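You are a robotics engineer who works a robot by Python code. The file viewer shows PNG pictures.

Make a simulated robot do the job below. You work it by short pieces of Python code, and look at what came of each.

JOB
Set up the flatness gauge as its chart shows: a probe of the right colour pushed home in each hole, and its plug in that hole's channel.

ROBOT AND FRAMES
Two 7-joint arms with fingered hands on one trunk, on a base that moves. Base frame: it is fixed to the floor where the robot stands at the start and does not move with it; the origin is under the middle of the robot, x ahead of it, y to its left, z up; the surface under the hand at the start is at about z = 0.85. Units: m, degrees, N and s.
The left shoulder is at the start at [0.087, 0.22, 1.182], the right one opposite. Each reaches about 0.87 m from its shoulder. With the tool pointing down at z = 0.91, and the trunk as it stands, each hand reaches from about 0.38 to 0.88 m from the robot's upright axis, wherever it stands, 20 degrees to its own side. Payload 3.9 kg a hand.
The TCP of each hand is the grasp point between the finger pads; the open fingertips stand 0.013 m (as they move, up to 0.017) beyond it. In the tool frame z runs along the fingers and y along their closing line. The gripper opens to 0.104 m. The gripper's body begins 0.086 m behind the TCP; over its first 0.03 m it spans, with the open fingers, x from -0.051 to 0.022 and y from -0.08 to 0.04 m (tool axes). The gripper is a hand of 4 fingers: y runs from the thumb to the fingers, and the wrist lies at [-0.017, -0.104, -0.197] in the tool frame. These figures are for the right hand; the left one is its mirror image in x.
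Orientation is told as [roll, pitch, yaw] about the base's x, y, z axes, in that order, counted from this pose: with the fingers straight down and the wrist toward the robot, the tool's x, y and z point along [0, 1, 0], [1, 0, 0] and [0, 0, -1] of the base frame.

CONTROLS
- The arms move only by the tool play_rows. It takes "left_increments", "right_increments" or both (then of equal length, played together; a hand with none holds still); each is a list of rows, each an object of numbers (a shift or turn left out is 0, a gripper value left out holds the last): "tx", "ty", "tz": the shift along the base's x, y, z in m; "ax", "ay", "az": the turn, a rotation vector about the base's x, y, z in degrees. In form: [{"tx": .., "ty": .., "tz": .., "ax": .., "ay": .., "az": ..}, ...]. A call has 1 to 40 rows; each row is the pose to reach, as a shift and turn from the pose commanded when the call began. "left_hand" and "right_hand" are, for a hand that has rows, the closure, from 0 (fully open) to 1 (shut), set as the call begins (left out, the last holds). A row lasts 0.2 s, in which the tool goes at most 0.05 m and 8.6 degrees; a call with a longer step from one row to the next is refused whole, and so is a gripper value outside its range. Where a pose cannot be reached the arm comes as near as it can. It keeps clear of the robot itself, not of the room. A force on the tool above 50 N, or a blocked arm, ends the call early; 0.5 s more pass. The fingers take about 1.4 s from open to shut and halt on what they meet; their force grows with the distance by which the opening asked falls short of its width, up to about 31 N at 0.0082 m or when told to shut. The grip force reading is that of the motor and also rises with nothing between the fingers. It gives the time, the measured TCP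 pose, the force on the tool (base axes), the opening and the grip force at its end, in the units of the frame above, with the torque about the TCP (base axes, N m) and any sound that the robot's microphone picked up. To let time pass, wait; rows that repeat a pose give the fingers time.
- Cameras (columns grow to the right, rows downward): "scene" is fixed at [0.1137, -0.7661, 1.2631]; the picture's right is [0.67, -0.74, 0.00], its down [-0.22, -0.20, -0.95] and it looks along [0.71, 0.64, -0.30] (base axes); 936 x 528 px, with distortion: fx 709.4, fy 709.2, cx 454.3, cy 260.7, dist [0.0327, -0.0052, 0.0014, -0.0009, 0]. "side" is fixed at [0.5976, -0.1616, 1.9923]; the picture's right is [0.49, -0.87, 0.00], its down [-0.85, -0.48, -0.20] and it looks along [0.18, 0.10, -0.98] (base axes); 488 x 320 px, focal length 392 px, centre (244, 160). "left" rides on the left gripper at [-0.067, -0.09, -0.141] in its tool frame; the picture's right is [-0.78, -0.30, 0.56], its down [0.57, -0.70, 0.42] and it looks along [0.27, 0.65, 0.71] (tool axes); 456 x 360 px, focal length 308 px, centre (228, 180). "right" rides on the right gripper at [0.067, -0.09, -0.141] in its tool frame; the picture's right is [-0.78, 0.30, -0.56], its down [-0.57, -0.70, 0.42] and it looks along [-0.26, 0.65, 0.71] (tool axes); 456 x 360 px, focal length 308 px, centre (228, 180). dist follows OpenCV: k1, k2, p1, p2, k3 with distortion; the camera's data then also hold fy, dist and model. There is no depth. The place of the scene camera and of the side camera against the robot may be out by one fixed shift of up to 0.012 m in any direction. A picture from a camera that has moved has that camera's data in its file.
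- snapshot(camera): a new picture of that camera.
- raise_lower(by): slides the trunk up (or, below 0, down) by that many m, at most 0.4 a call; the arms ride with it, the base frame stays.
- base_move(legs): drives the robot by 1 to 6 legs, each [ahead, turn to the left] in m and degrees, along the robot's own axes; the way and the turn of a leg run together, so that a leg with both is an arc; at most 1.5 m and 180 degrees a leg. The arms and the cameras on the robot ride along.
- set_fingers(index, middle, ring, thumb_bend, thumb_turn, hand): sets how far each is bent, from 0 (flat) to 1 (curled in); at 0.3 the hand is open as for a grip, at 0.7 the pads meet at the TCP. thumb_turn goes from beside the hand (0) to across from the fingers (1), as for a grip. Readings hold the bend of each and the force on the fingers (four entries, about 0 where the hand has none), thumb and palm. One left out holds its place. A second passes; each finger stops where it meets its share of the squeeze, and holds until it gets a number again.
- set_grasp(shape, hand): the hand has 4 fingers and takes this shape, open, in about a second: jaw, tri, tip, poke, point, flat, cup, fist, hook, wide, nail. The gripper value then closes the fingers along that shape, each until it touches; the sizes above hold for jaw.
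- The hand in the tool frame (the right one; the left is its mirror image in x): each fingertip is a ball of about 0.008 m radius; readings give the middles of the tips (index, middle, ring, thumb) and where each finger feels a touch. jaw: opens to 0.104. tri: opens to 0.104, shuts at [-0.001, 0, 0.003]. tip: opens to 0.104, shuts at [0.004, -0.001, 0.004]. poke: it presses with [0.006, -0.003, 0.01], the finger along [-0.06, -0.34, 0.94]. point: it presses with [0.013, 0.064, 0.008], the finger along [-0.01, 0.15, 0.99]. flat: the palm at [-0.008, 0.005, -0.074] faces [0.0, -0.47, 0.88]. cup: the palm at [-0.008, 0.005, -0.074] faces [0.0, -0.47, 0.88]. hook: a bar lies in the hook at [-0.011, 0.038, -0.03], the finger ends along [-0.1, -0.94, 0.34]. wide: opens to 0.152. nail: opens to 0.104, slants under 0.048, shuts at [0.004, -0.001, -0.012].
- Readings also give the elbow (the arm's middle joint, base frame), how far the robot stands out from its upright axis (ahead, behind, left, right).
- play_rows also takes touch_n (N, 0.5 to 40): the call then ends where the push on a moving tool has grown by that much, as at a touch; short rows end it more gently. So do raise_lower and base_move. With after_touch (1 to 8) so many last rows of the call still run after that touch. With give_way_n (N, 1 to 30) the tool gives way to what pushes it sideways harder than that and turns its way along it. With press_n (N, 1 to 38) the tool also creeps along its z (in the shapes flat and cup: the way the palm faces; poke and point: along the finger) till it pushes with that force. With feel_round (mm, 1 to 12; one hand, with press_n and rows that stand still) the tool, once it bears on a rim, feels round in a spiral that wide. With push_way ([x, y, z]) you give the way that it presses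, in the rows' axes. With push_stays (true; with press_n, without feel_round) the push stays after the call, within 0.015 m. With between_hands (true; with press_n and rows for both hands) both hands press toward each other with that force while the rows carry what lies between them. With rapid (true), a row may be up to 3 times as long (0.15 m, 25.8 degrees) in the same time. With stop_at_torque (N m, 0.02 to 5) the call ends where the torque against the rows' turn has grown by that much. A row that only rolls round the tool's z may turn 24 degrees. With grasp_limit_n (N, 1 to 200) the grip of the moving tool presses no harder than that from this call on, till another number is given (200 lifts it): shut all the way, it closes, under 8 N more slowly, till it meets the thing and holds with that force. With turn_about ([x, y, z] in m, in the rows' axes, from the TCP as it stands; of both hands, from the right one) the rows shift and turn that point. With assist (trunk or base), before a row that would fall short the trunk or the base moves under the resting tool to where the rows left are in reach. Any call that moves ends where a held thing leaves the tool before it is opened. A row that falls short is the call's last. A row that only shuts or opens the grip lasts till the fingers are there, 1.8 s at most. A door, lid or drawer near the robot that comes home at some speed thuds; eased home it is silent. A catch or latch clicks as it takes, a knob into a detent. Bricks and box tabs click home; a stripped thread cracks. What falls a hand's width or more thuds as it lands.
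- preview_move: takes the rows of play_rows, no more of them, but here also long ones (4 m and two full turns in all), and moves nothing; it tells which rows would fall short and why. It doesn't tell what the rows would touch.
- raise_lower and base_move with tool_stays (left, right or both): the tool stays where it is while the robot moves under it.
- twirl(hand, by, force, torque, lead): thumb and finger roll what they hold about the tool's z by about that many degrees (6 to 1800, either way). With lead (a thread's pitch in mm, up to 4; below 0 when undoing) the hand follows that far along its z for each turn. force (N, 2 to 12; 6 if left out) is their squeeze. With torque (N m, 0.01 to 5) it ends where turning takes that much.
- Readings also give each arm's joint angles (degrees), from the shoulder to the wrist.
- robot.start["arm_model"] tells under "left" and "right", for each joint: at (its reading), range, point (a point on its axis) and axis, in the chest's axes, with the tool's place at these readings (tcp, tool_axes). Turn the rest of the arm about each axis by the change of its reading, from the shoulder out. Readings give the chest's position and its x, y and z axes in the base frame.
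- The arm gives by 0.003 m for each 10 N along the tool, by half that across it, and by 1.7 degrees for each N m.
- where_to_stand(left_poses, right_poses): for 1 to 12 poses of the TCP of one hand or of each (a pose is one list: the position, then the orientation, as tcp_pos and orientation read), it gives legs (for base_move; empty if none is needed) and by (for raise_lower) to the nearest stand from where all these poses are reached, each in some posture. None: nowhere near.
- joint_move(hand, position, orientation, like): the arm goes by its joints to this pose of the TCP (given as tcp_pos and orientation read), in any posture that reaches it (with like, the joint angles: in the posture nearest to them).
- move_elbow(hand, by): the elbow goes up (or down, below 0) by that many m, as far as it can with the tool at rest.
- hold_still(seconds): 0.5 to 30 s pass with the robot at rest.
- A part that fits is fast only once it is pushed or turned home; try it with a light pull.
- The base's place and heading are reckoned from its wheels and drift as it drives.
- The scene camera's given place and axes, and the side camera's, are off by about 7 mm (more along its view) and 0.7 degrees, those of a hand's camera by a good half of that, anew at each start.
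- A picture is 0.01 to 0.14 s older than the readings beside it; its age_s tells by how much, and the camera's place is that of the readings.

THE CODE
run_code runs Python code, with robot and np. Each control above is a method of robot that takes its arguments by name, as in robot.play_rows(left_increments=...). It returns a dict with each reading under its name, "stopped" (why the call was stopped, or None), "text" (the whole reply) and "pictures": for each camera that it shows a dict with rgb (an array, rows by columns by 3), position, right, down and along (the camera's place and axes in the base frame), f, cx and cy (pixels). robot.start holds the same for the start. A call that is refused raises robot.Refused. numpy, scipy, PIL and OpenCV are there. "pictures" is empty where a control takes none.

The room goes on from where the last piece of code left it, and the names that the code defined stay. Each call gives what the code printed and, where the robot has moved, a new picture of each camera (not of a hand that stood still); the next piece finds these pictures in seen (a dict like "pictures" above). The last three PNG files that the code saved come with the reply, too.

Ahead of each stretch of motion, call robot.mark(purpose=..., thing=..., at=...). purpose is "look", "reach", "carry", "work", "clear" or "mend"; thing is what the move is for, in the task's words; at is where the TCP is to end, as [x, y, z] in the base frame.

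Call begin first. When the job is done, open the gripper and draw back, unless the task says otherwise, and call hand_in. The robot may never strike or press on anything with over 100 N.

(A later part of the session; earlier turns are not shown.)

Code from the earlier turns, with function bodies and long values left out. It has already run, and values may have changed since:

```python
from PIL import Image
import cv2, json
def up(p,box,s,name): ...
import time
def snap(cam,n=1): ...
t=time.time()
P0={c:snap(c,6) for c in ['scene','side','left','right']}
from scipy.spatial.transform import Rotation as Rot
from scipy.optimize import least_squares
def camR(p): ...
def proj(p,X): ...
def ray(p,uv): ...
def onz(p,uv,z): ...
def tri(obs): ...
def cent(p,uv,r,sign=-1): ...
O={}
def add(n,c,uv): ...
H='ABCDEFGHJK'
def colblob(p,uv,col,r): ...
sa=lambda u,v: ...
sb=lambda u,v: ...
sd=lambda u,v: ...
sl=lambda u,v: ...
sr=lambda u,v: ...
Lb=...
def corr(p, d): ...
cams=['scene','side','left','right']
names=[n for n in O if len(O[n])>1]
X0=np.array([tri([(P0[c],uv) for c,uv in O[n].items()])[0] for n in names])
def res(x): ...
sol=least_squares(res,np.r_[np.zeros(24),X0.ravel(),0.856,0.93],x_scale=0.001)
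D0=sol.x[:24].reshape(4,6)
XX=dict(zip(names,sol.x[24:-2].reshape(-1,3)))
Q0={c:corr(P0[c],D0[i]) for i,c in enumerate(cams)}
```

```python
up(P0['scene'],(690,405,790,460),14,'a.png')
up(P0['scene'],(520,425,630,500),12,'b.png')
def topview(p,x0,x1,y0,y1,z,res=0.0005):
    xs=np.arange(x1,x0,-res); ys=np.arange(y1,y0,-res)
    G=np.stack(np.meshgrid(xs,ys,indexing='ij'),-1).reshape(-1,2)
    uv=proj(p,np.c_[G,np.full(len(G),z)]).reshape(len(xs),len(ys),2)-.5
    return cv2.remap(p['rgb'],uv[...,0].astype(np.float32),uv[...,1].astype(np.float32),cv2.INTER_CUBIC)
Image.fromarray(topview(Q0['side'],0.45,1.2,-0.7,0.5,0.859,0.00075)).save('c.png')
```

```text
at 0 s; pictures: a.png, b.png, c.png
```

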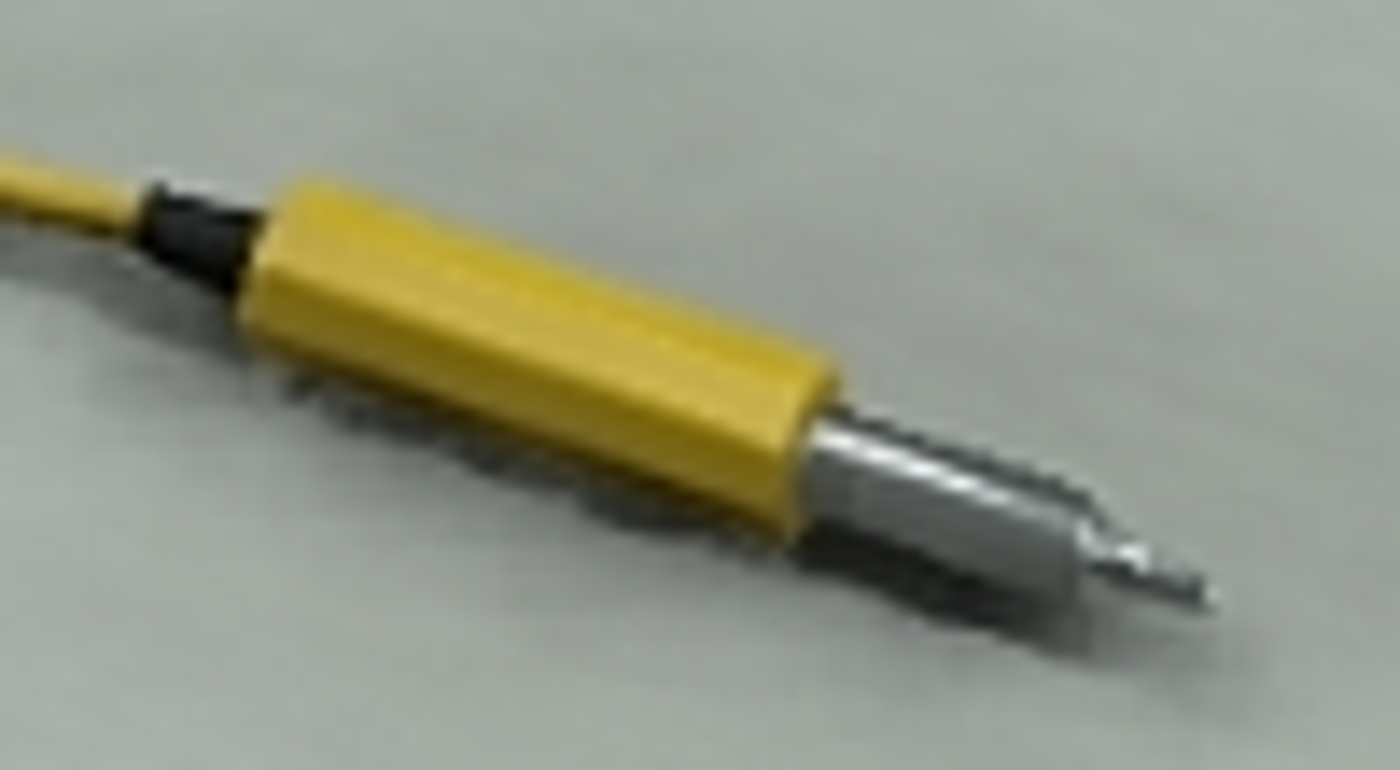

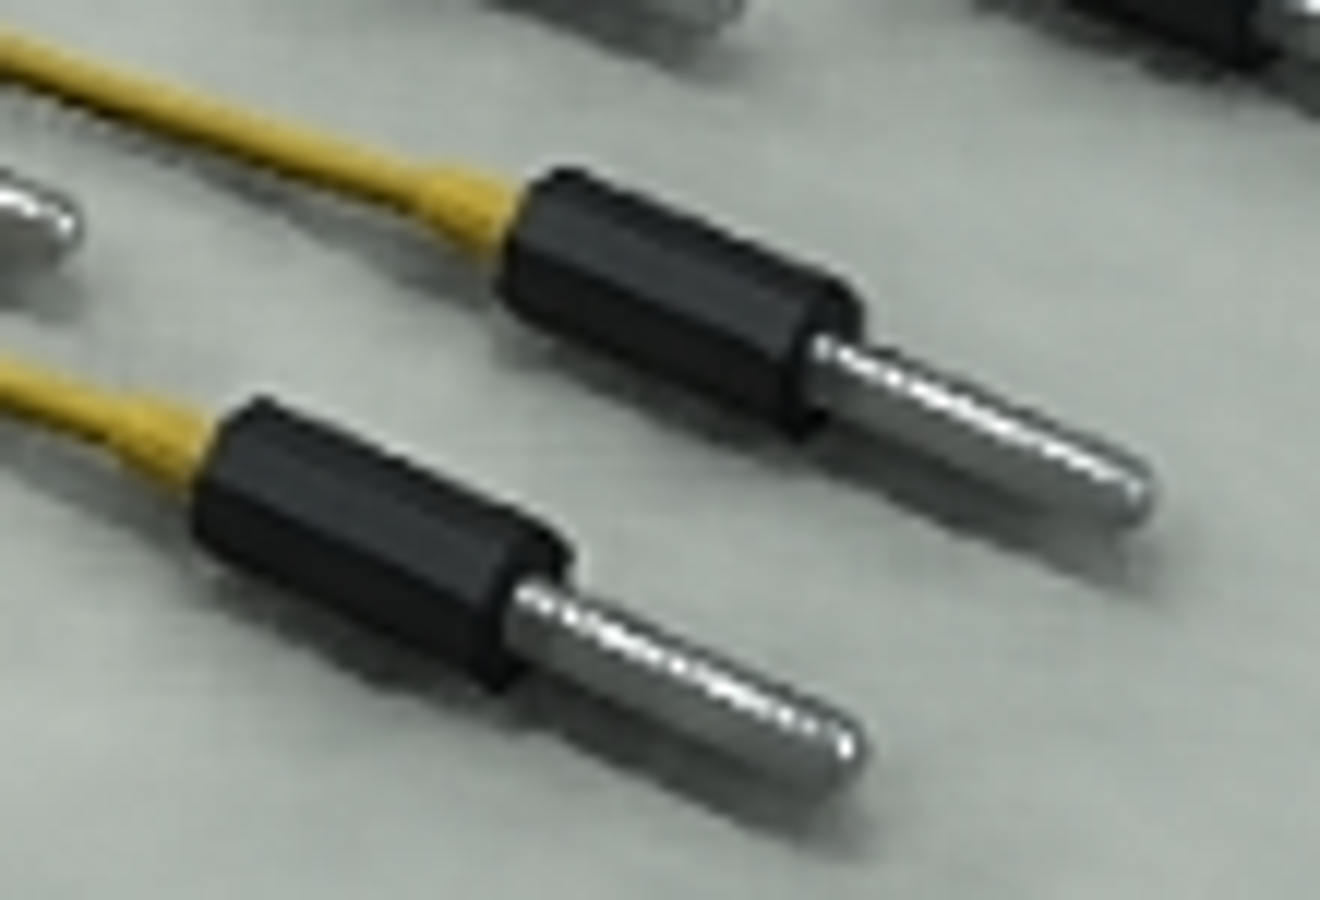

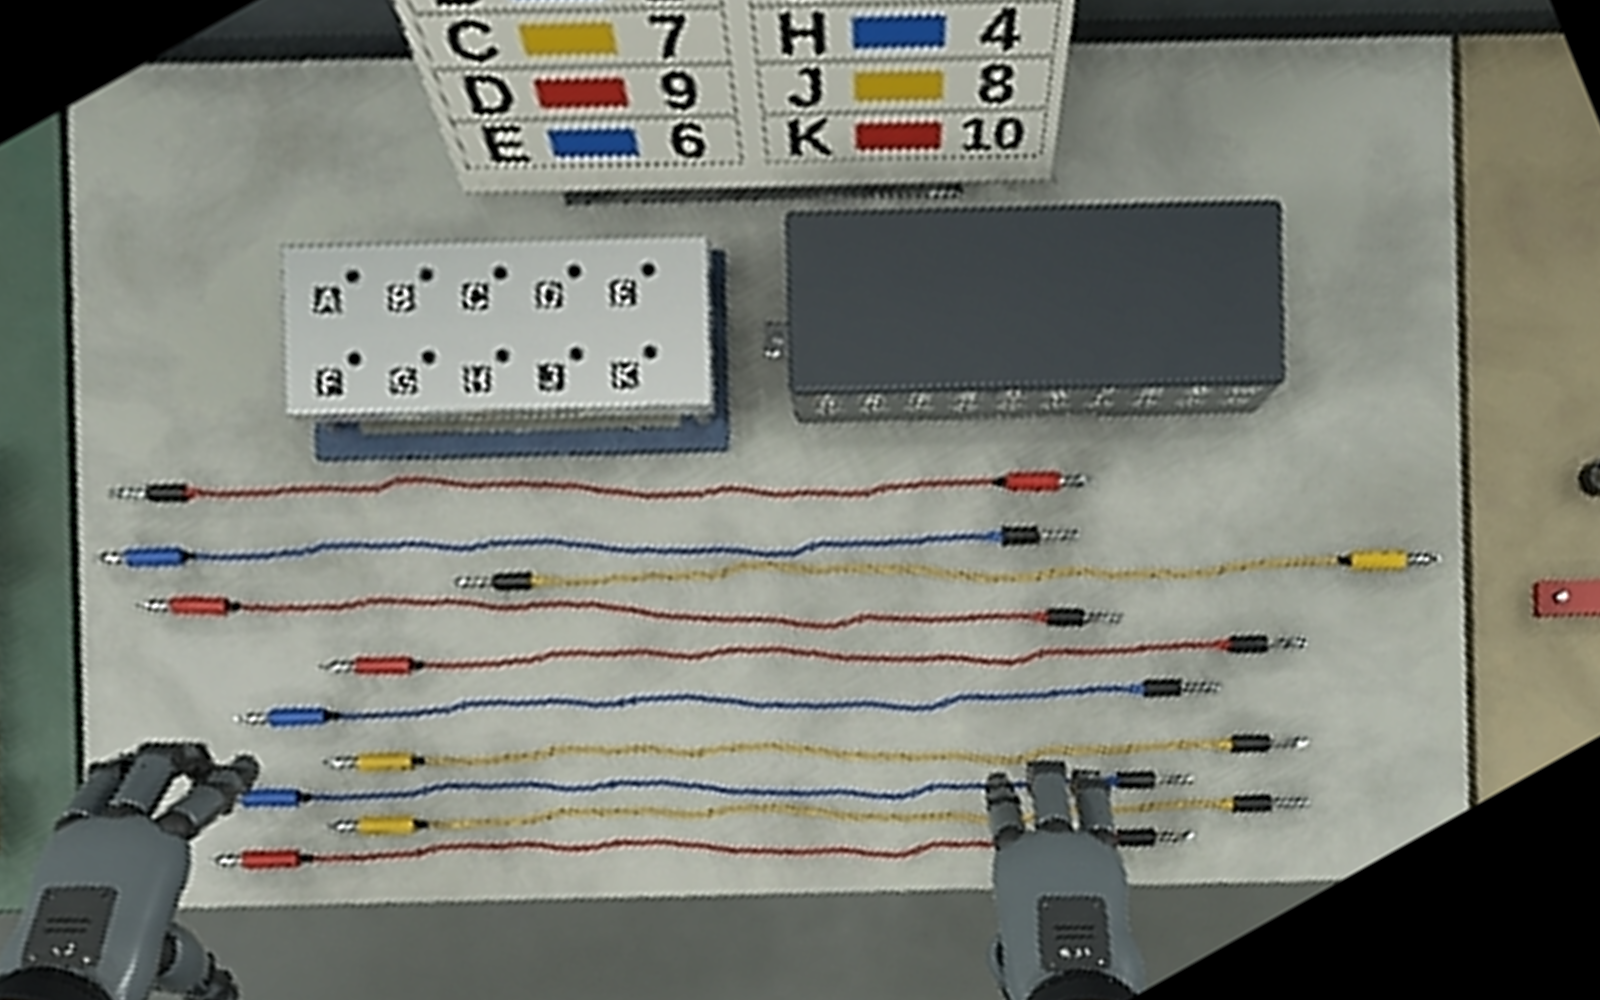

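```python
q=Q0['scene']
f=lambda u,v:(690+u/14,405+v/14)
pts=[onz(q,f(*a),0.859) for a in [(145,208),(275,258),(815,455),(1085,552),(1212,595)]]
print(np.array(pts)); print([np.linalg.norm(pts[i+1]-pts[i]) for i in range(4)])
d=np.linalg.norm(pts[1]-q['position']);dz=(pts[2]-q['position'])@q['along']; print(d,dz,'px/mm',q['f']/dz/1000)
f=lambda u,v:(520+u/12,425+v/12)
pts=[onz(q,f(*a),0.859) for a in [(125,420),(228,465),(530,608),(865,765)]]
print(np.array(pts)); print([np.linalg.norm(pts[i+1]-pts[i]) for i in range(3)]);dz=(pts[2]-q['position'])@q['along']; print('px/mm',q['f']/dz/1000)
# chart corners
print(tri([(Q0['scene'],(686.5,75.5)),(Q0['side'],sd(1405,97))]))
print(tri([(Q0['side'],sd(1185,405)),(Q0['right'],sr(1030,360))]))
print(tri([(Q0['side'],sd(670,152)),(Q0['left'],sl(290,297))]))
print('table edge',[onz(Q0['side'],sd(*a),0.852) for a in [(60,620),(1120,1195),(1300,1190),(1520,690),(340,0),(1520,430)]])
print(robot.start['text'][:300])
import inspect
print([a for a in dir(robot) if not a.startswith('_')])
```

```text
[[ 0.7809 -0.5019  0.859 ]
 [ 0.7806 -0.5123  0.859 ]
 [ 0.7807 -0.5525  0.859 ]
 [ 0.7809 -0.5715  0.859 ]
 [ 0.7814 -0.5801  0.859 ]]
[np.float64(0.010327242105633063), np.float64(0.040271740691793526), np.float64(0.01897675725256668), np.float64(0.00858523629526877)]
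0.8192874383205689 0.7281245167357171 px/mm 0.9742839084451356
[[ 0.5978 -0.4141  0.859 ]
 [ 0.5984 -0.4239  0.859 ]
 [ 0.5986 -0.4527  0.859 ]
 [ 0.5991 -0.4826  0.859 ]]
[np.float64(0.009879850943439402), np.float64(0.028751165653630888), np.float64(0.029958112768756054)]
px/mm 1.0656520730663055
(array([ 1.1465, -0.28  ,  1.1933]), [array([ 0.6, -0.3]), array([-0.5,  0.1])])
(array([ 1.0393, -0.2816,  0.9244]), [array([-0.1, -0.1]), array([0.1, 0.1])])
(array([1.0335, 0.1373, 0.9118]), [array([0.1, 0.1]), array([-0.2,  0.1])])
table edge [array([0.5144, 0.3617, 0.852 ]), array([ 0.538 , -0.4987,  0.852 ]), array([ 0.6014, -0.6054,  0.852 ]), array([ 0.9938, -0.5995,  0.852 ]), array([1.0428, 0.4509, 0.852 ]), array([ 1.1764, -0.5203,  0.852 ])]
time_s: 0.0
left_tcp_pos: [0.5553, 0.1913, 1.1928]
left_orientation: [0.1, -0.1, 0.0]
left_wrist_force: [0.1, -0.1, 0.1]
left_wrist_torque: [0.0, -0.02, 0.01]
left_grip_width: 0.1034
left_finger_force: 0.2
left_shape: jaw
left_bend: [0.3, 0.3, 0.3, 0.3, 0.98]
left_finger forces: [0.0, 0.0, 0.1, 0.0,
['Refused', 'start']
at 0 s; pictures: none, as the robot has not moved
```

```python
AM=robot.start['arm_model']
def fk(h,q,full=False):
    m=AM[h]; R=np.eye(3); t=np.zeros(3); pts=[];axs=[]
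    for i in range(7):
        a=np.array(m['axis'][i]);a=a/np.linalg.norm(a); p=np.array(m['point'][i])
        pts.append(R@p+t); axs.append(R@a)
        Ri=Rot.from_rotvec(a*np.radians(q[i]-m['at'][i])).as_matrix()
        t=R@(p-Ri@p)+t; R=R@Ri
    P=R@np.array(m['tcp'])+t; Rt=R@np.array(m['tool_axes']).T
    return (P,Rt,np.array(pts),np.array(axs)) if full else (P,Rt)
R00=np.array([[0,1,0],[1,0,0],[0,0,-1.]]).T
def RT(r,p,y): return Rot.from_euler('xyz',[r,p,y],degrees=True).as_matrix()@R00
def ORI(R): return Rot.from_matrix(R@R00.T).as_euler('xyz',degrees=True)
def Rz(a): return Rot.from_euler('z',a,degrees=True).as_matrix()
def Rx(a): return Rot.from_euler('x',a,degrees=True).as_matrix()
def Ry(a): return Rot.from_euler('y',a,degrees=True).as_matrix()
def ik(h,P,R,q0,stand=(0,0,0,1.172),it=60):
    Rb=Rz(stand[2]); Pc=Rb.T@(np.array(P)-np.array([stand[0],stand[1],stand[3]])); Rc=Rb.T@R
    rg=np.array(AM[h]['range']); q=np.array(q0,float); mid=rg.mean(1); half=(rg[:,1]-rg[:,0])/2
    for k in range(it):
        p,r,pts,axs=fk(h,q,True)
        e=np.r_[Pc-p,0.2*Rot.from_matrix(Rc@r.T).as_rotvec()]
        J=np.r_[np.cross(axs,p-pts).T,0.2*axs.T]
        Ji=J.T@np.linalg.inv(J@J.T+1e-4*np.eye(6))
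        g=-((q-mid)/half)**7*0.15
        dq=Ji@e+(np.eye(7)-Ji@J)@g*(k<it-8)
        dq*=min(1,0.3/np.abs(dq).max())
        q=np.clip(q+np.degrees(dq),rg[:,0]+1,rg[:,1]-1)
    p,r,pts,axs=fk(h,q,True)
    return q,np.linalg.norm(Pc-p)+0.2*Rot.from_matrix(Rc@r.T).magnitude(),Rb@pts[3]+np.array([stand[0],stand[1],stand[3]])
for h in ['left','right']:
    p,r,pts,axs=fk(h,AM[h]['at'],True); print(np.linalg.norm(np.diff(pts,axis=0),axis=1), r.T@(pts[5]-p), r.T@axs[6])
for z in [0.2,0.3,0.4]: print(z,[onz(Q0['side'],sd(*a),z) for a in [(370,1030),(560,1140),(200,1110),(295,1125)]])
print(robot.where_to_stand(left_poses=[[0.967,0.21,0.955,-45,0,0],[0.972,0.0,0.955,-45,0,0],[0.557,0.3,0.86,45,0,0],[0.865,-0.42,0.892,45,0,-90]],right_poses=[[0.865,-0.42,0.892,-45,0,90],[0.572,-0.35,0.86,-45,0,0],[0.914,0,0.955,45,0,0]]))
up(P0['scene'],(0,280,520,528),3,'a.png')
```

```text
[0.0694 0.0868 0.2046 0.1131 0.2398 0.055 ] [ 0.0168 -0.1044 -0.1966] [-0.     -0.6018 -0.7987]
[0.0695 0.0868 0.2046 0.1131 0.2398 0.055 ] [-0.0168 -0.1045 -0.1965] [0.     0.6018 0.7987]
0.2 [array([0.2592, 0.1066, 0.2   ]), array([ 0.2624, -0.1341,  0.2   ]), array([0.0977, 0.2236, 0.2   ]), array([0.1351, 0.125 , 0.2   ])]
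0.3 [array([0.2776, 0.0915, 0.3   ]), array([ 0.2806, -0.1358,  0.3   ]), array([0.1251, 0.202 , 0.3   ]), array([0.1604, 0.1089, 0.3   ])]
0.4 [array([0.296 , 0.0764, 0.4   ]), array([ 0.2988, -0.1374,  0.4   ]), array([0.1525, 0.1804, 0.4   ]), array([0.1857, 0.0928, 0.4   ])]
{'stopped': None, 'text': 'legs: [[0.0, -21.8], [0.4039, 0.0], [0.0, 6.8]]\nby: 0.1', 'legs': [[0.0, -21.8], [0.4039, 0.0], [0.0, 6.8]], 'by': 0.1, 'pictures': {}}
at 0 s; pictures: scene, side, a.png
```

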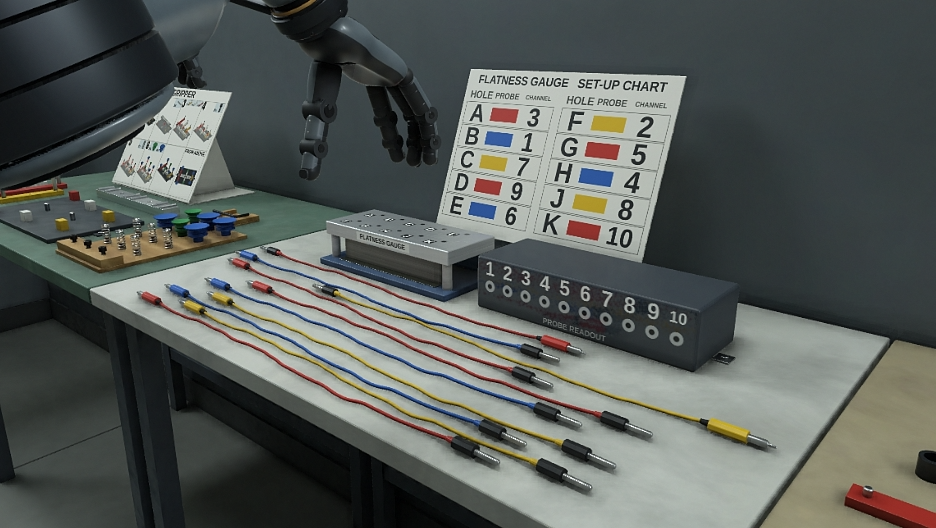

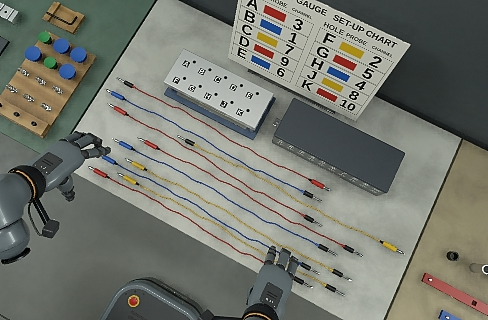

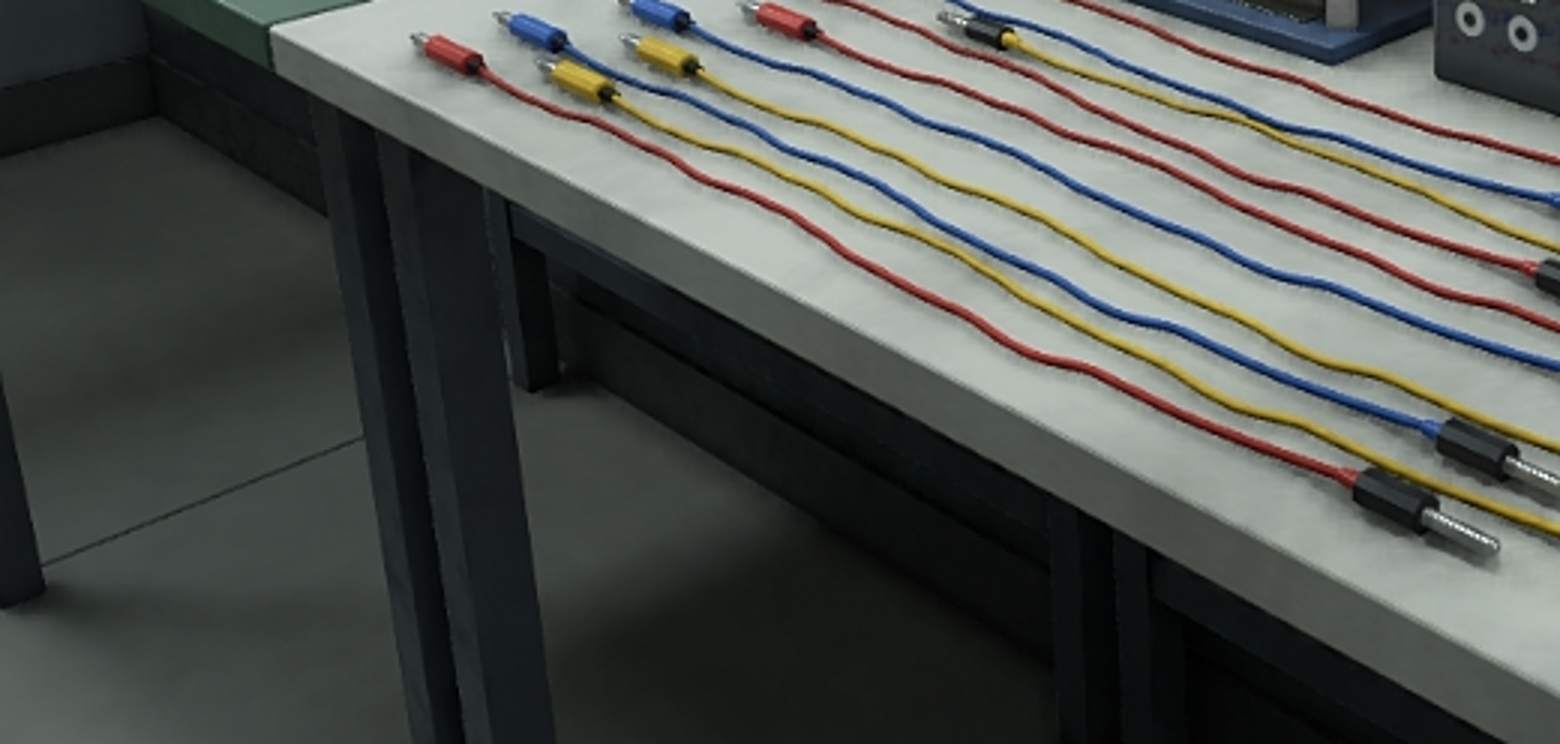

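```python
SOCK={i:np.array([0.8841+0.0007*(i-1),-0.1224-0.0329*(i-1),0.8917]) for i in range(1,11)}
def wr(h,P,R): return np.array(P)+R@np.array([0.017 if h=='left' else -0.017,-0.104,-0.197])
def sh(h,st): return Rz(st[2])@np.array([0.087,0.22 if h=='left' else -0.22,0.01])+np.array([st[0],st[1],st[3]])
poses={}
for n in ['1L','2L','3L','7L','9L','10L']: poses[n]=('left',XX[n],RT(45,0,0))
for n in ['1R','3R','9R','10R']: poses[n]=('right',XX[n],RT(-45,0,0))
for n in 'AEK': poses['L'+n]=('left',XX[n]+[0,0,.03],RT(-45,0,0))
for n,y in [('K',0),('K',-30),('J',-60),('J',-90),('C',0),('F',0),('G',0)]: poses['R%s%d'%(n,y)]=('right',XX[n]+[0,0,.03],RT(45,0,y))
for i in [1,10]: poses['Rs%d'%i]=('right',SOCK[i]-[.018,0,0],RT(-45,0,90))
for i in [2,5,7,8,10]: poses['Ls%d'%i]=('left',SOCK[i]-[.018,0,0],RT(45,0,-90))
sts=[(0.2,0,0,1.2),(0.25,0,0,1.2),(0.3,0,0,1.2),(0.3,-0.06,-10,1.2),(0.3,-0.08,-15,1.2),(0.33,-0.1,0,1.2),(0.33,-0.1,-8,1.2)]
print(sts)
for n,(h,P,R) in poses.items(): print('%6s'%n,np.round([np.linalg.norm(wr(h,P,R)-sh(h,s)) for s in sts],3))
```

```text
[(0.2, 0, 0, 1.2), (0.25, 0, 0, 1.2), (0.3, 0, 0, 1.2), (0.3, -0.06, -10, 1.2), (0.3, -0.08, -15, 1.2), (0.33, -0.1, 0, 1.2), (0.33, -0.1, -8, 1.2)]
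    1L [0.484 0.439 0.395 0.378 0.375 0.39  0.372]
    2L [0.442 0.398 0.356 0.345 0.344 0.357 0.342]
    3L [0.483 0.445 0.41  0.346 0.321 0.341 0.315]
    7L [0.339 0.306 0.278 0.231 0.218 0.23  0.216]
    9L [0.308 0.28  0.259 0.215 0.205 0.212 0.203]
   10L [0.264 0.236 0.216 0.204 0.209 0.209 0.21 ]
    1R [0.496 0.451 0.408 0.459 0.484 0.413 0.442]
    3R [0.475 0.435 0.397 0.401 0.412 0.338 0.361]
    9R [0.302 0.27  0.245 0.249 0.26  0.214 0.228]
   10R [0.269 0.239 0.215 0.242 0.26  0.227 0.24 ]
    LA [0.605 0.558 0.511 0.506 0.506 0.522 0.503]
    LE [0.597 0.548 0.5   0.46  0.446 0.468 0.441]
    LK [0.541 0.493 0.445 0.405 0.391 0.412 0.386]
   RK0 [0.541 0.493 0.445 0.499 0.524 0.445 0.477]
 RK-30 [0.498 0.452 0.407 0.47  0.498 0.428 0.458]
 RJ-60 [0.542 0.502 0.464 0.539 0.569 0.513 0.54 ]
 RJ-90 [0.618 0.581 0.545 0.623 0.653 0.601 0.627]
   RC0 [0.617 0.57  0.524 0.587 0.615 0.54  0.571]
   RF0 [0.6   0.558 0.517 0.589 0.618 0.555 0.584]
   RG0 [0.579 0.535 0.491 0.56  0.589 0.522 0.552]
   Rs1 [0.482 0.435 0.389 0.43  0.453 0.374 0.404]
  Rs10 [0.574 0.535 0.498 0.489 0.496 0.42  0.441]
   Ls2 [0.553 0.513 0.475 0.406 0.378 0.402 0.372]
   Ls5 [0.609 0.573 0.539 0.462 0.431 0.454 0.425]
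   Ls7 [0.653 0.619 0.587 0.507 0.475 0.497 0.468]
   Ls8 [0.675 0.643 0.612 0.531 0.498 0.52  0.492]
  Ls10 [0.723 0.693 0.665 0.582 0.548 0.57  0.542]
at 0 s; pictures: none, as the robot has not moved
```

```python
from scipy.spatial.transform import Slerp
def track(h,q,seq,st,verbose=True):
    p,r=fk(h,q); Rb=Rz(st[2]); P=Rb@p+np.array([st[0],st[1],st[3]]); R=Rb@r
    for name,P1,R1 in seq:
        sl_=Slerp([0,1],Rot.from_matrix([R,R1])); worst=0; jump=0
        for t in np.linspace(0,1,13)[1:]:
            q2,e,el=ik(h,P+(P1-P)*t,sl_(t).as_matrix(),q,st,it=14); worst=max(worst,e); jump=max(jump,np.abs(q2-q).max()); q=q2
        P,R=np.array(P1),R1
        if verbose: print('%6s'%name,np.round(q).astype(int),'err %.3f jump %3d'%(worst,jump),'elbow',el.round(2))
    return q
def pz(n): return (n,)+poses[n][1:]
for st in [(0.3,-0.06,-10,1.27)]:
    print(st)
    track('left',AM['left']['at'],[pz(n) for n in ['1L','Ls10','2L','LE','3L','Ls8','7L','LK','9L','LA','10L','LA']],st)
    track('right',AM['right']['at'],[pz(n) for n in ['1R','RK0','3R','RJ-60','1R','Rs10','9R','Rs1','10R','Rs10']],st)
```

```text
(0.3, -0.06, -10, 1.27)
    1L [  4  80 -52 108  -3 -68  65] err 0.000 jump  13 elbow [0.49 0.42 1.2 ]
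  Ls10 [ 61  -6 -82  48   6 -32  13] err 0.000 jump  18 elbow [0.63 0.   1.12]
    2L [ -6  85 -49 114  -7 -68  71] err 0.000 jump  19 elbow [0.46 0.43 1.22]
    LE [ 24  55 -37 101  53 -31  65] err 0.000 jump   6 elbow [0.57 0.34 1.12]
    3L [  26   49  -76  115   -6 -109   68] err 0.000 jump   8 elbow [0.57 0.31 1.09]
   Ls8 [ 59  10 -86  70   4 -37  19] err 0.000 jump   9 elbow [0.66 0.08 1.12]
    7L [-20  56 -54 130 -37 -98  60] err 0.000 jump  11 elbow [0.37 0.38 1.1 ]
    LK [  5  31 -13 112  42 -52  48] err 0.000 jump   7 elbow [0.49 0.28 1.02]
    9L [-38  46 -46 130 -53 -90  54] err 0.000 jump   9 elbow [0.28 0.35 1.1 ]
    LA [  8  48   3  89  82 -54  17] err 0.000 jump  12 elbow [0.51 0.35 1.09]
   10L [-61  44 -24 131 -56 -67  56] err 0.000 jump  14 elbow [0.2  0.34 1.17]
    LA [  8  53  -1  90  87 -50  18] err 0.000 jump  13 elbow [0.51 0.36 1.1 ]
    1R [  62   33 -100   93   16  -91   72] err 0.000 jump   8 elbow [ 0.58 -0.42  1.16]
   RK0 [ 49  24 -66  88  32 -33  86] err 0.000 jump   5 elbow [ 0.56 -0.39  1.11]
    3R [ 40  71 -85 104  -3 -66  64] err 0.000 jump   6 elbow [ 0.43 -0.56  1.2 ]
 RJ-60 [ 44 -12 -65  64 -21 -82 145] err 0.000 jump  11 elbow [ 0.53 -0.22  1.07]
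    1R [ 40  28 -76  88  -6 -92  52] err 0.000 jump  10 elbow [ 0.52 -0.41  1.08]
  Rs10 [ 38  68 -70  78 -21  31  21] err 0.000 jump  12 elbow [ 0.43 -0.55  1.19]
    9R [-21  56 -44 127 -38 -75  45] err 0.000 jump  11 elbow [ 0.22 -0.5   1.1 ]
   Rs1 [ 48  45 -81 102  17 -19 -12] err 0.000 jump   9 elbow [ 0.52 -0.48  1.14]
   10R [-25  40 -51 126 -52 -81  38] err 0.000 jump  10 elbow [ 0.2  -0.43  1.05]
  Rs10 [ 47  71 -84  82  -5  28  10] err 0.000 jump  12 elbow [ 0.45 -0.56  1.21]
at 0 s; pictures: none, as the robot has not moved
```

```python
robot.mark(purpose='reach',thing='first red probe and its plug',at=[0.839,-0.275,0.86])
r=robot.set_grasp(shape='tip',hand='right')
r=robot.set_grasp(shape='tip',hand='left')
print(r['text'])
p=snap('scene',2); up(p,(230,0,480,200),5,'a.png')
```

```text
time_s: 1.8
left_tcp_pos: [0.5552, 0.1913, 1.1928]
left_orientation: [0.1, -0.1, 0.0]
left_wrist_force: [-0.3, -0.3, 0.7]
left_wrist_torque: [0.0, -0.02, -0.02]
left_grip_width: 0.098
left_finger_force: 0.1
left_shape: tip
left_bend: [0.32, 0.9, 0.92, 0.3, 0.98]
left_finger forces: [0.1, 0.0, 0.0, 0.0, 0.0, 0.0]
left_fingertips: [[-0.0115, 0.0578, 0.003], [0.0108, -0.0024, -0.0419], [0.0295, -0.0076, -0.0495], [-0.0005, -0.0607, 0.0008]]
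left_joint angles: [58.1, 49.8, -15.6, 118.7, 56.4, -115.2, 49.9]
left_elbow: [0.3147, 0.3952, 1.1259]
right_tcp_pos: [0.5463, -0.2376, 1.1363]
right_orientation: [0.1, 0.0, -0.1]
right_wrist_force: [-0.5, 0.6, -0.8]
right_wrist_torque: [0.01, 0.0, 0.02]
right_grip_width: 0.0981
right_finger_force: 0.0
right_shape: tip
right_bend: [0.32, 0.93, 0.95, 0.3, 0.98]
right_finger forces: [0.1, 0.0, 0.1, 0.0, 0.1, 0.0]
right_fingertips: [[0.012, 0.058, 0.003], [-0.0108, -0.0025, -0.0446], [-0.0303, -0.0068, -0.0528], [0.0003, -0.0606, 0.0007]]
right_joint angles: [70.7, 92.6, -49.1, 128.4, 79.9, -75.4, 57.9]
right_elbow: [0.1846, -0.4844, 1.2522]
trunk travel left (down, up): [-0.625, 0.315]
robot x, y, heading: [0.0004, -0.001, 0.1]
stands out: [0.622, 0.235, 0.472, 0.556]
chest position: [0.0009, 0.0004, 1.172]
chest axes: [[1.0, 0.0, -0.0001], [0.0, 1.0, 0.0], [0.0001, 0.0, 1.0]]
at 2 s; pictures: scene, right, left, side, a.png
```

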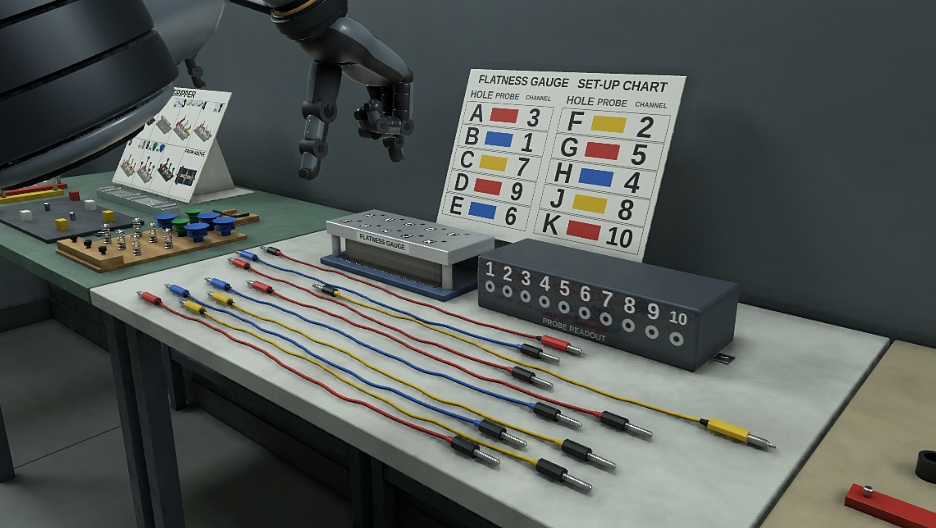

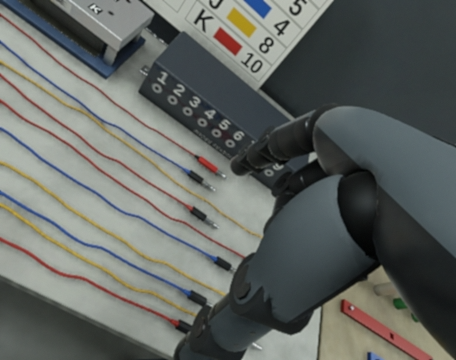

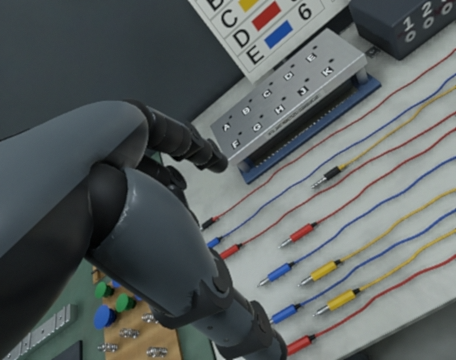

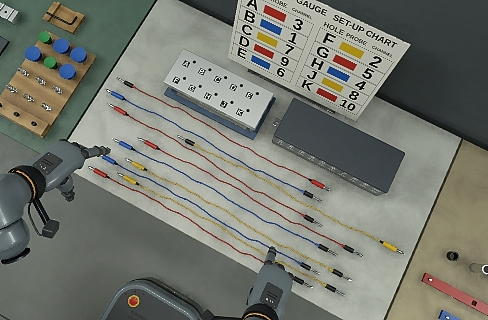

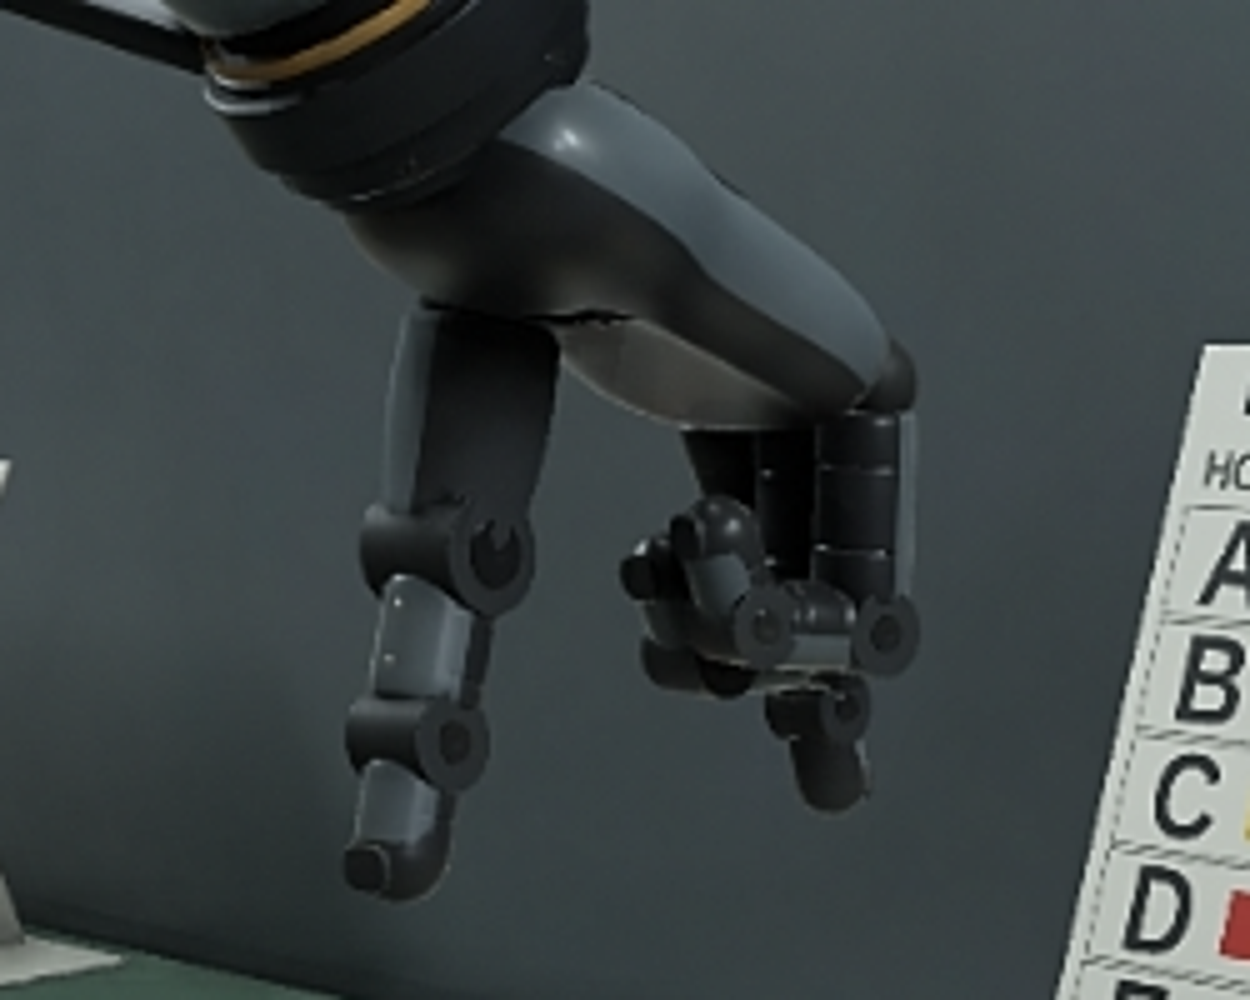

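```python
LOG=[]
def brief(r,hs=('left','right')):
    print('t',r.get('time_s'),'stopped:',r['stopped'])
    for h in hs:
        print(h,'tcp',r[h+'_tcp_pos'],r[h+'_orientation'],'F',r[h+'_wrist_force'],'T',r[h+'_wrist_torque'],'w',r[h+'_grip_width'],'ff',r[h+'_finger_force'],'q',r[h+'_joint angles'],'elb',r[h+'_elbow'])
    ex=[l for l in r['text'].split('\n') if not any(l.startswith(k) for k in ('left_','right_','time_s','trunk travel','robot x','stands out','chest '))]
    if ex: print('  |',' / '.join(ex))
robot.mark(purpose='reach',thing='the leads, gauge and readout',at=[0.80,-0.39,1.23])
r=robot.raise_lower(by=0.09)
r=robot.base_move(legs=[[0.15,-18],[0.157,8]])
print(r['text'])
```

```text
time_s: 6.5
left_tcp_pos: [0.8765, 0.0296, 1.2826]
left_orientation: [0.0, 0.1, -10.2]
left_wrist_force: [0.8, 0.0, 0.3]
left_wrist_torque: [-0.08, 0.02, -0.01]
left_grip_width: 0.0982
left_finger_force: 0.1
left_shape: tip
left_bend: [0.32, 0.93, 0.95, 0.3, 0.98]
left_finger forces: [0.0, 0.0, 0.0, 0.0, 0.0, 0.1]
left_fingertips: [[-0.0115, 0.0578, 0.003], [0.0109, -0.0028, -0.0446], [0.0302, -0.0073, -0.0545], [-0.0005, -0.0607, 0.0008]]
left_joint angles: [58.1, 49.6, -15.5, 118.7, 56.3, -115.4, 49.8]
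left_elbow: [0.6741, 0.2704, 1.213]
right_tcp_pos: [0.7933, -0.3934, 1.2259]
right_orientation: [0.1, 0.1, -10.0]
right_wrist_force: [-0.2, 0.1, 0.1]
right_wrist_torque: [0.03, 0.02, 0.0]
right_grip_width: 0.0981
right_finger_force: 0.1
right_shape: tip
right_bend: [0.32, 0.93, 0.95, 0.3, 0.98]
right_finger forces: [0.0, 0.1, 0.0, 0.0, 0.0, 0.1]
right_fingertips: [[0.012, 0.058, 0.003], [-0.0108, -0.0025, -0.0446], [-0.0298, -0.0075, -0.0542], [0.0003, -0.0606, 0.0007]]
right_joint angles: [70.5, 92.6, -48.9, 128.3, 79.8, -75.5, 57.8]
right_elbow: [0.3936, -0.569, 1.3443]
trunk travel left (down, up): [-0.715, 0.225]
robot x, y, heading: [0.2974, -0.0592, -10.1]
stands out: [0.622, 0.24, 0.471, 0.556]
chest position: [0.2983, -0.0616, 1.2634]
chest axes: [[0.9846, -0.1748, -0.0003], [0.1748, 0.9846, 0.0002], [0.0002, -0.0002, 1.0]]
at 7 s; pictures: scene, right, left, side
```

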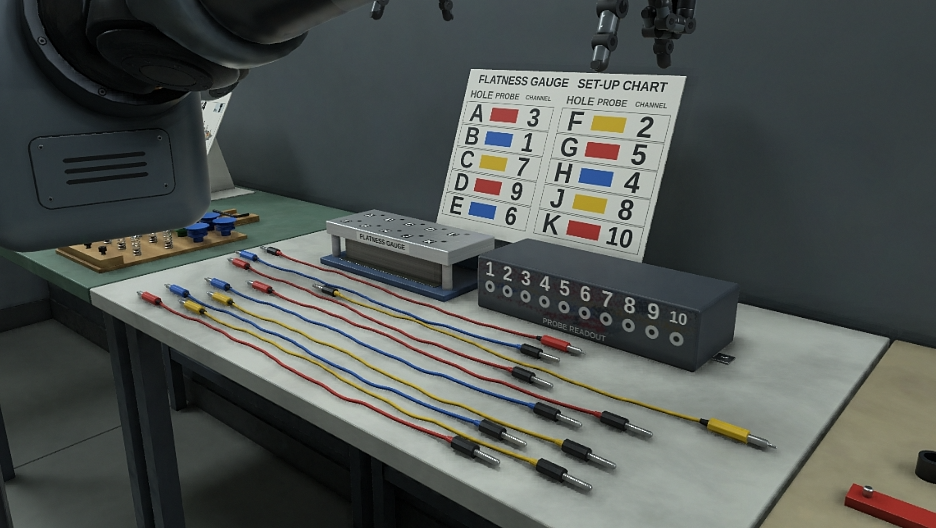

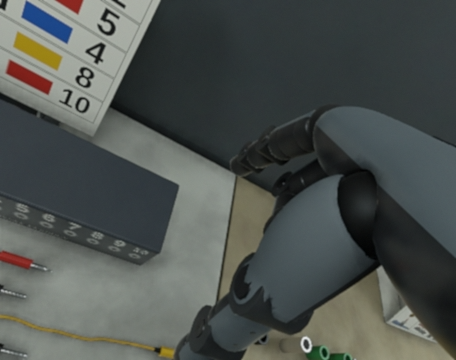

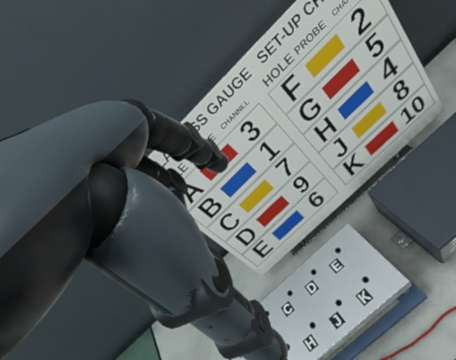

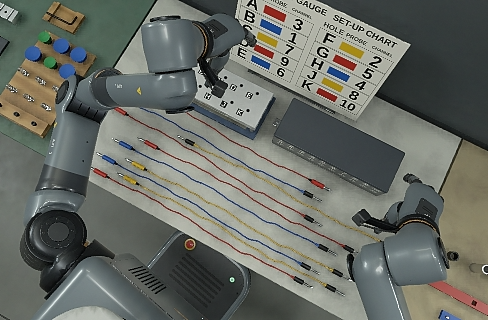

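```python
from scipy.interpolate import CubicSpline, PchipInterpolator
HS=('left','right')
last=r
CMD={h:(np.array(r[h+'_tcp_pos']),RT(*r[h+'_orientation'])) for h in HS}
def pose(h,r=None):
    r=r or last; return np.array(r[h+'_tcp_pos']),RT(*r[h+'_orientation'])
def curve(start,way,blend=0.35):
    # dense path through waypoints with rounded corners
    pts=[start]+list(way); Ps=[];Rs=[]
    for (P0_,R0_),(P1_,R1_) in zip(pts[:-1],pts[1:]):
        rv=Rot.from_matrix(R1_@R0_.T).as_rotvec()
        c=max(np.linalg.norm(np.array(P1_)-P0_)/0.05,np.degrees(np.linalg.norm(rv))/8.6,0.05)
        n=int(np.ceil(c*20))
        for t in np.arange(n)/n:
            Ps.append(P0_+(np.array(P1_)-P0_)*t); Rs.append(Rot.from_rotvec(rv*t).as_matrix()@R0_)
    Ps.append(np.array(pts[-1][0])); Rs.append(pts[-1][1])
    Ps=np.array(Ps); V=Rot.from_matrix(np.array(Rs)).as_quat()
    for i in range(1,len(V)):
        if V[i]@V[i-1]<0: V[i]*=-1
    A=np.c_[Ps,V]; k=int(blend*40)
    if k and len(way)>1:
        B=A.copy()
        for i in range(len(A)):
            m=min(k,i,len(A)-1-i); B[i]=A[i-m:i+m+1].mean(0)
        A=B
    Rr=Rot.from_quat(A[:,3:])
    ds=np.maximum(np.linalg.norm(np.diff(A[:,:3],axis=0),axis=1)/0.05,np.degrees((Rr[1:]*Rr[:-1].inv()).magnitude())/8.6)+1e-9
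    return np.r_[0,np.cumsum(ds)],A
def mkrows(ways,speed=0.8,nmin=2,blend=0.35,hold=0):
    C={h:curve(CMD[h],w,blend) for h,w in ways.items()}
    L=max(c[0][-1] for c in C.values())
    n=max(nmin,int(np.ceil(L/speed))+1)
    while True:
        v=np.minimum(1,np.minimum((np.arange(n)+1)/2.0,(n-np.arange(n))/2.6)); 
        if L*v.max()/v.sum()<=speed: break
        n+=1
    u=np.cumsum(v)/v.sum(); out={}
    for h,(s,A) in C.items():
        rows=[]
        for x in list(u)+[1]*hold:
            a=np.array([np.interp(x*s[-1],s,A[:,j]) for j in range(7)])
            d=a[:3]-CMD[h][0]; rv=np.degrees((Rot.from_quat(a[3:])*Rot.from_matrix(CMD[h][1]).inv()).as_rotvec())
            rows.append(dict(zip(['tx','ty','tz','ax','ay','az'],[round(float(z),5) for z in np.r_[d,rv]])))
        out[h+'_increments']=rows
    return out
def pv(left=None,right=None,**k):
    ways={h:w for h,w in (('left',left),('right',right)) if w}
    rows=mkrows(ways,**k); print('rows',len(list(rows.values())[0])); print(robot.preview_move(**rows)['text'])
def go(left=None,right=None,speed=0.8,nmin=2,blend=0.35,hold=0,quiet=False,**kw):
    global last
    ways={h:w for h,w in (('left',left),('right',right)) if w}
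    rows=mkrows(ways,speed,nmin,blend,hold)
    r=robot.play_rows(**rows,**kw); last=r
    for h,w in ways.items():
        if r['stopped'] or 'press_n' in kw or 'give_way_n' in kw: CMD[h]=pose(h,r)
        else: CMD[h]=(np.array(w[-1][0],float),w[-1][1])
    if not quiet: brief(r,tuple(ways))
    return r
VIEWS=[]
def view(c,n=2,tag=''):
    p=snap(c,n); p['cam']=c; p['tag']=tag; p['obs']={}; p['pose']=pose(c) if c in HS else None; p['tips']=last.get(c+'_fingertips'); VIEWS.append(p); return p
vl=view('left',3,'arrive'); vr=view('right',3,'arrive')
PIN={'right':np.array([0.004,-0.001,0.004]),'left':np.array([-0.004,-0.001,0.004])}
def at(h,P,R): return (np.array(P,float)-R@PIN[h],R)
RL=RT(45,0,0); RR=RT(-45,0,0)
wl=[at('left',[0.80,0.30,1.08],RT(35,0,0)),at('left',XX['1L']+[-0.005,0,0.07],RL)]
wr_=[at('right',[0.80,-0.29,1.04],RT(-35,0,0)),at('right',XX['1R']+[-0.02,0.005,0.075],RR)]
pv(wl,wr_)
```

```text
rows 15
every row is in reach
left fingertips at the last pose, as now bent (base frame): [[0.884, 0.37, 0.925], [0.823, 0.352, 0.975], [0.819, 0.359, 0.995], [0.766, 0.377, 0.935]]
right fingertips at the last pose, as now bent (base frame): [[0.877, -0.262, 0.93], [0.816, -0.244, 0.98], [0.812, -0.251, 1.0], [0.759, -0.269, 0.94]]
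at 7 s; pictures: scene, side
```

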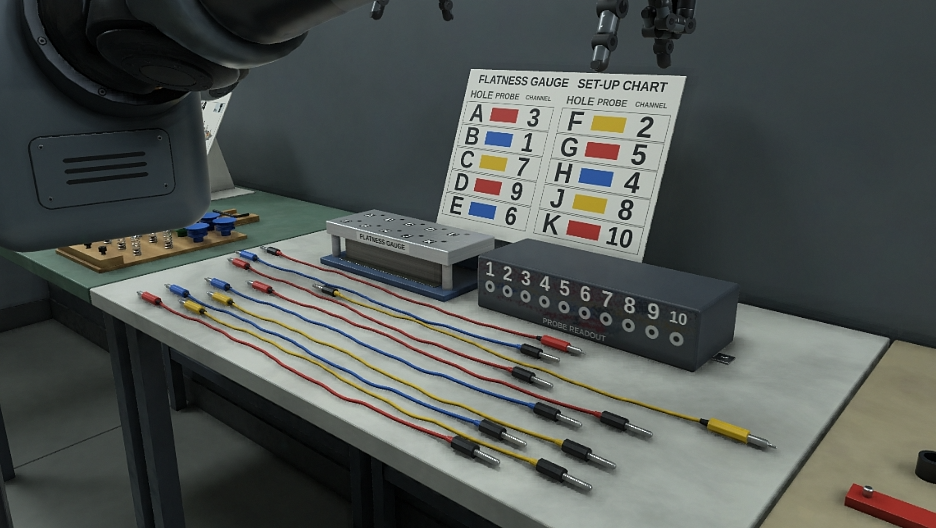

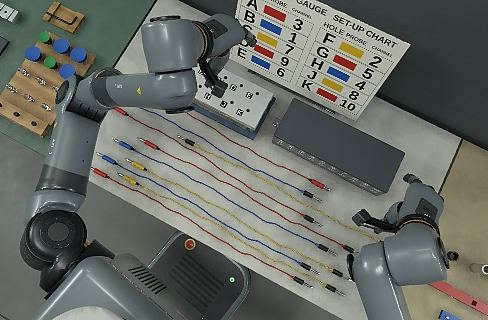

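```python
from PIL import ImageDraw
W=dict(XX)
for i in range(7,11):
    d=ray(Q0['scene'],O['s%d'%i]['scene']); n=np.array([1,0.0213,0]); c=Q0['scene']['position']
    W['s%d'%i]=c+d*((XX['s3']-c)@n)/(d@n); print(i,W['s%d'%i])
DC={c:D0[i].copy() for i,c in enumerate(cams)}
def cc(p): return corr(p,DC[p['cam']])
def overlay(p,name,s=3,pts=None,box=None,gam=1.0):
    q=cc(p); h,w=p['rgb'].shape[:2]; box=box or (0,0,w,h)
    rgb=(255*(p['rgb']/255.)**gam).astype(np.uint8)
    im=Image.fromarray(rgb).crop(box); im=im.resize((int(im.width*s),int(im.height*s)),Image.BICUBIC); d=ImageDraw.Draw(im)
    for n,X in (W if pts is None else pts).items():
        if (X-q['position'])@q['along']<0.03: continue
        u,v=(proj(q,X)[0]-box[:2])*s
        d.line([u-5,v,u+5,v],fill=(0,255,0)); d.line([u,v-5,u,v+5],fill=(0,255,0)); d.text((u+5,v+3),n,fill=(255,0,255))
    if name: im.save(name)
    return im
overlay(vl,'a.png',4,box=(200,120,456,360)); overlay(vr,'b.png',4,box=(0,140,256,360))
```

```text
7 [ 0.8886 -0.3196  0.8917]
8 [ 0.8893 -0.3526  0.8917]
9 [ 0.89   -0.3854  0.8916]
10 [ 0.8907 -0.4181  0.8917]
at 7 s; pictures: a.png, b.png
```

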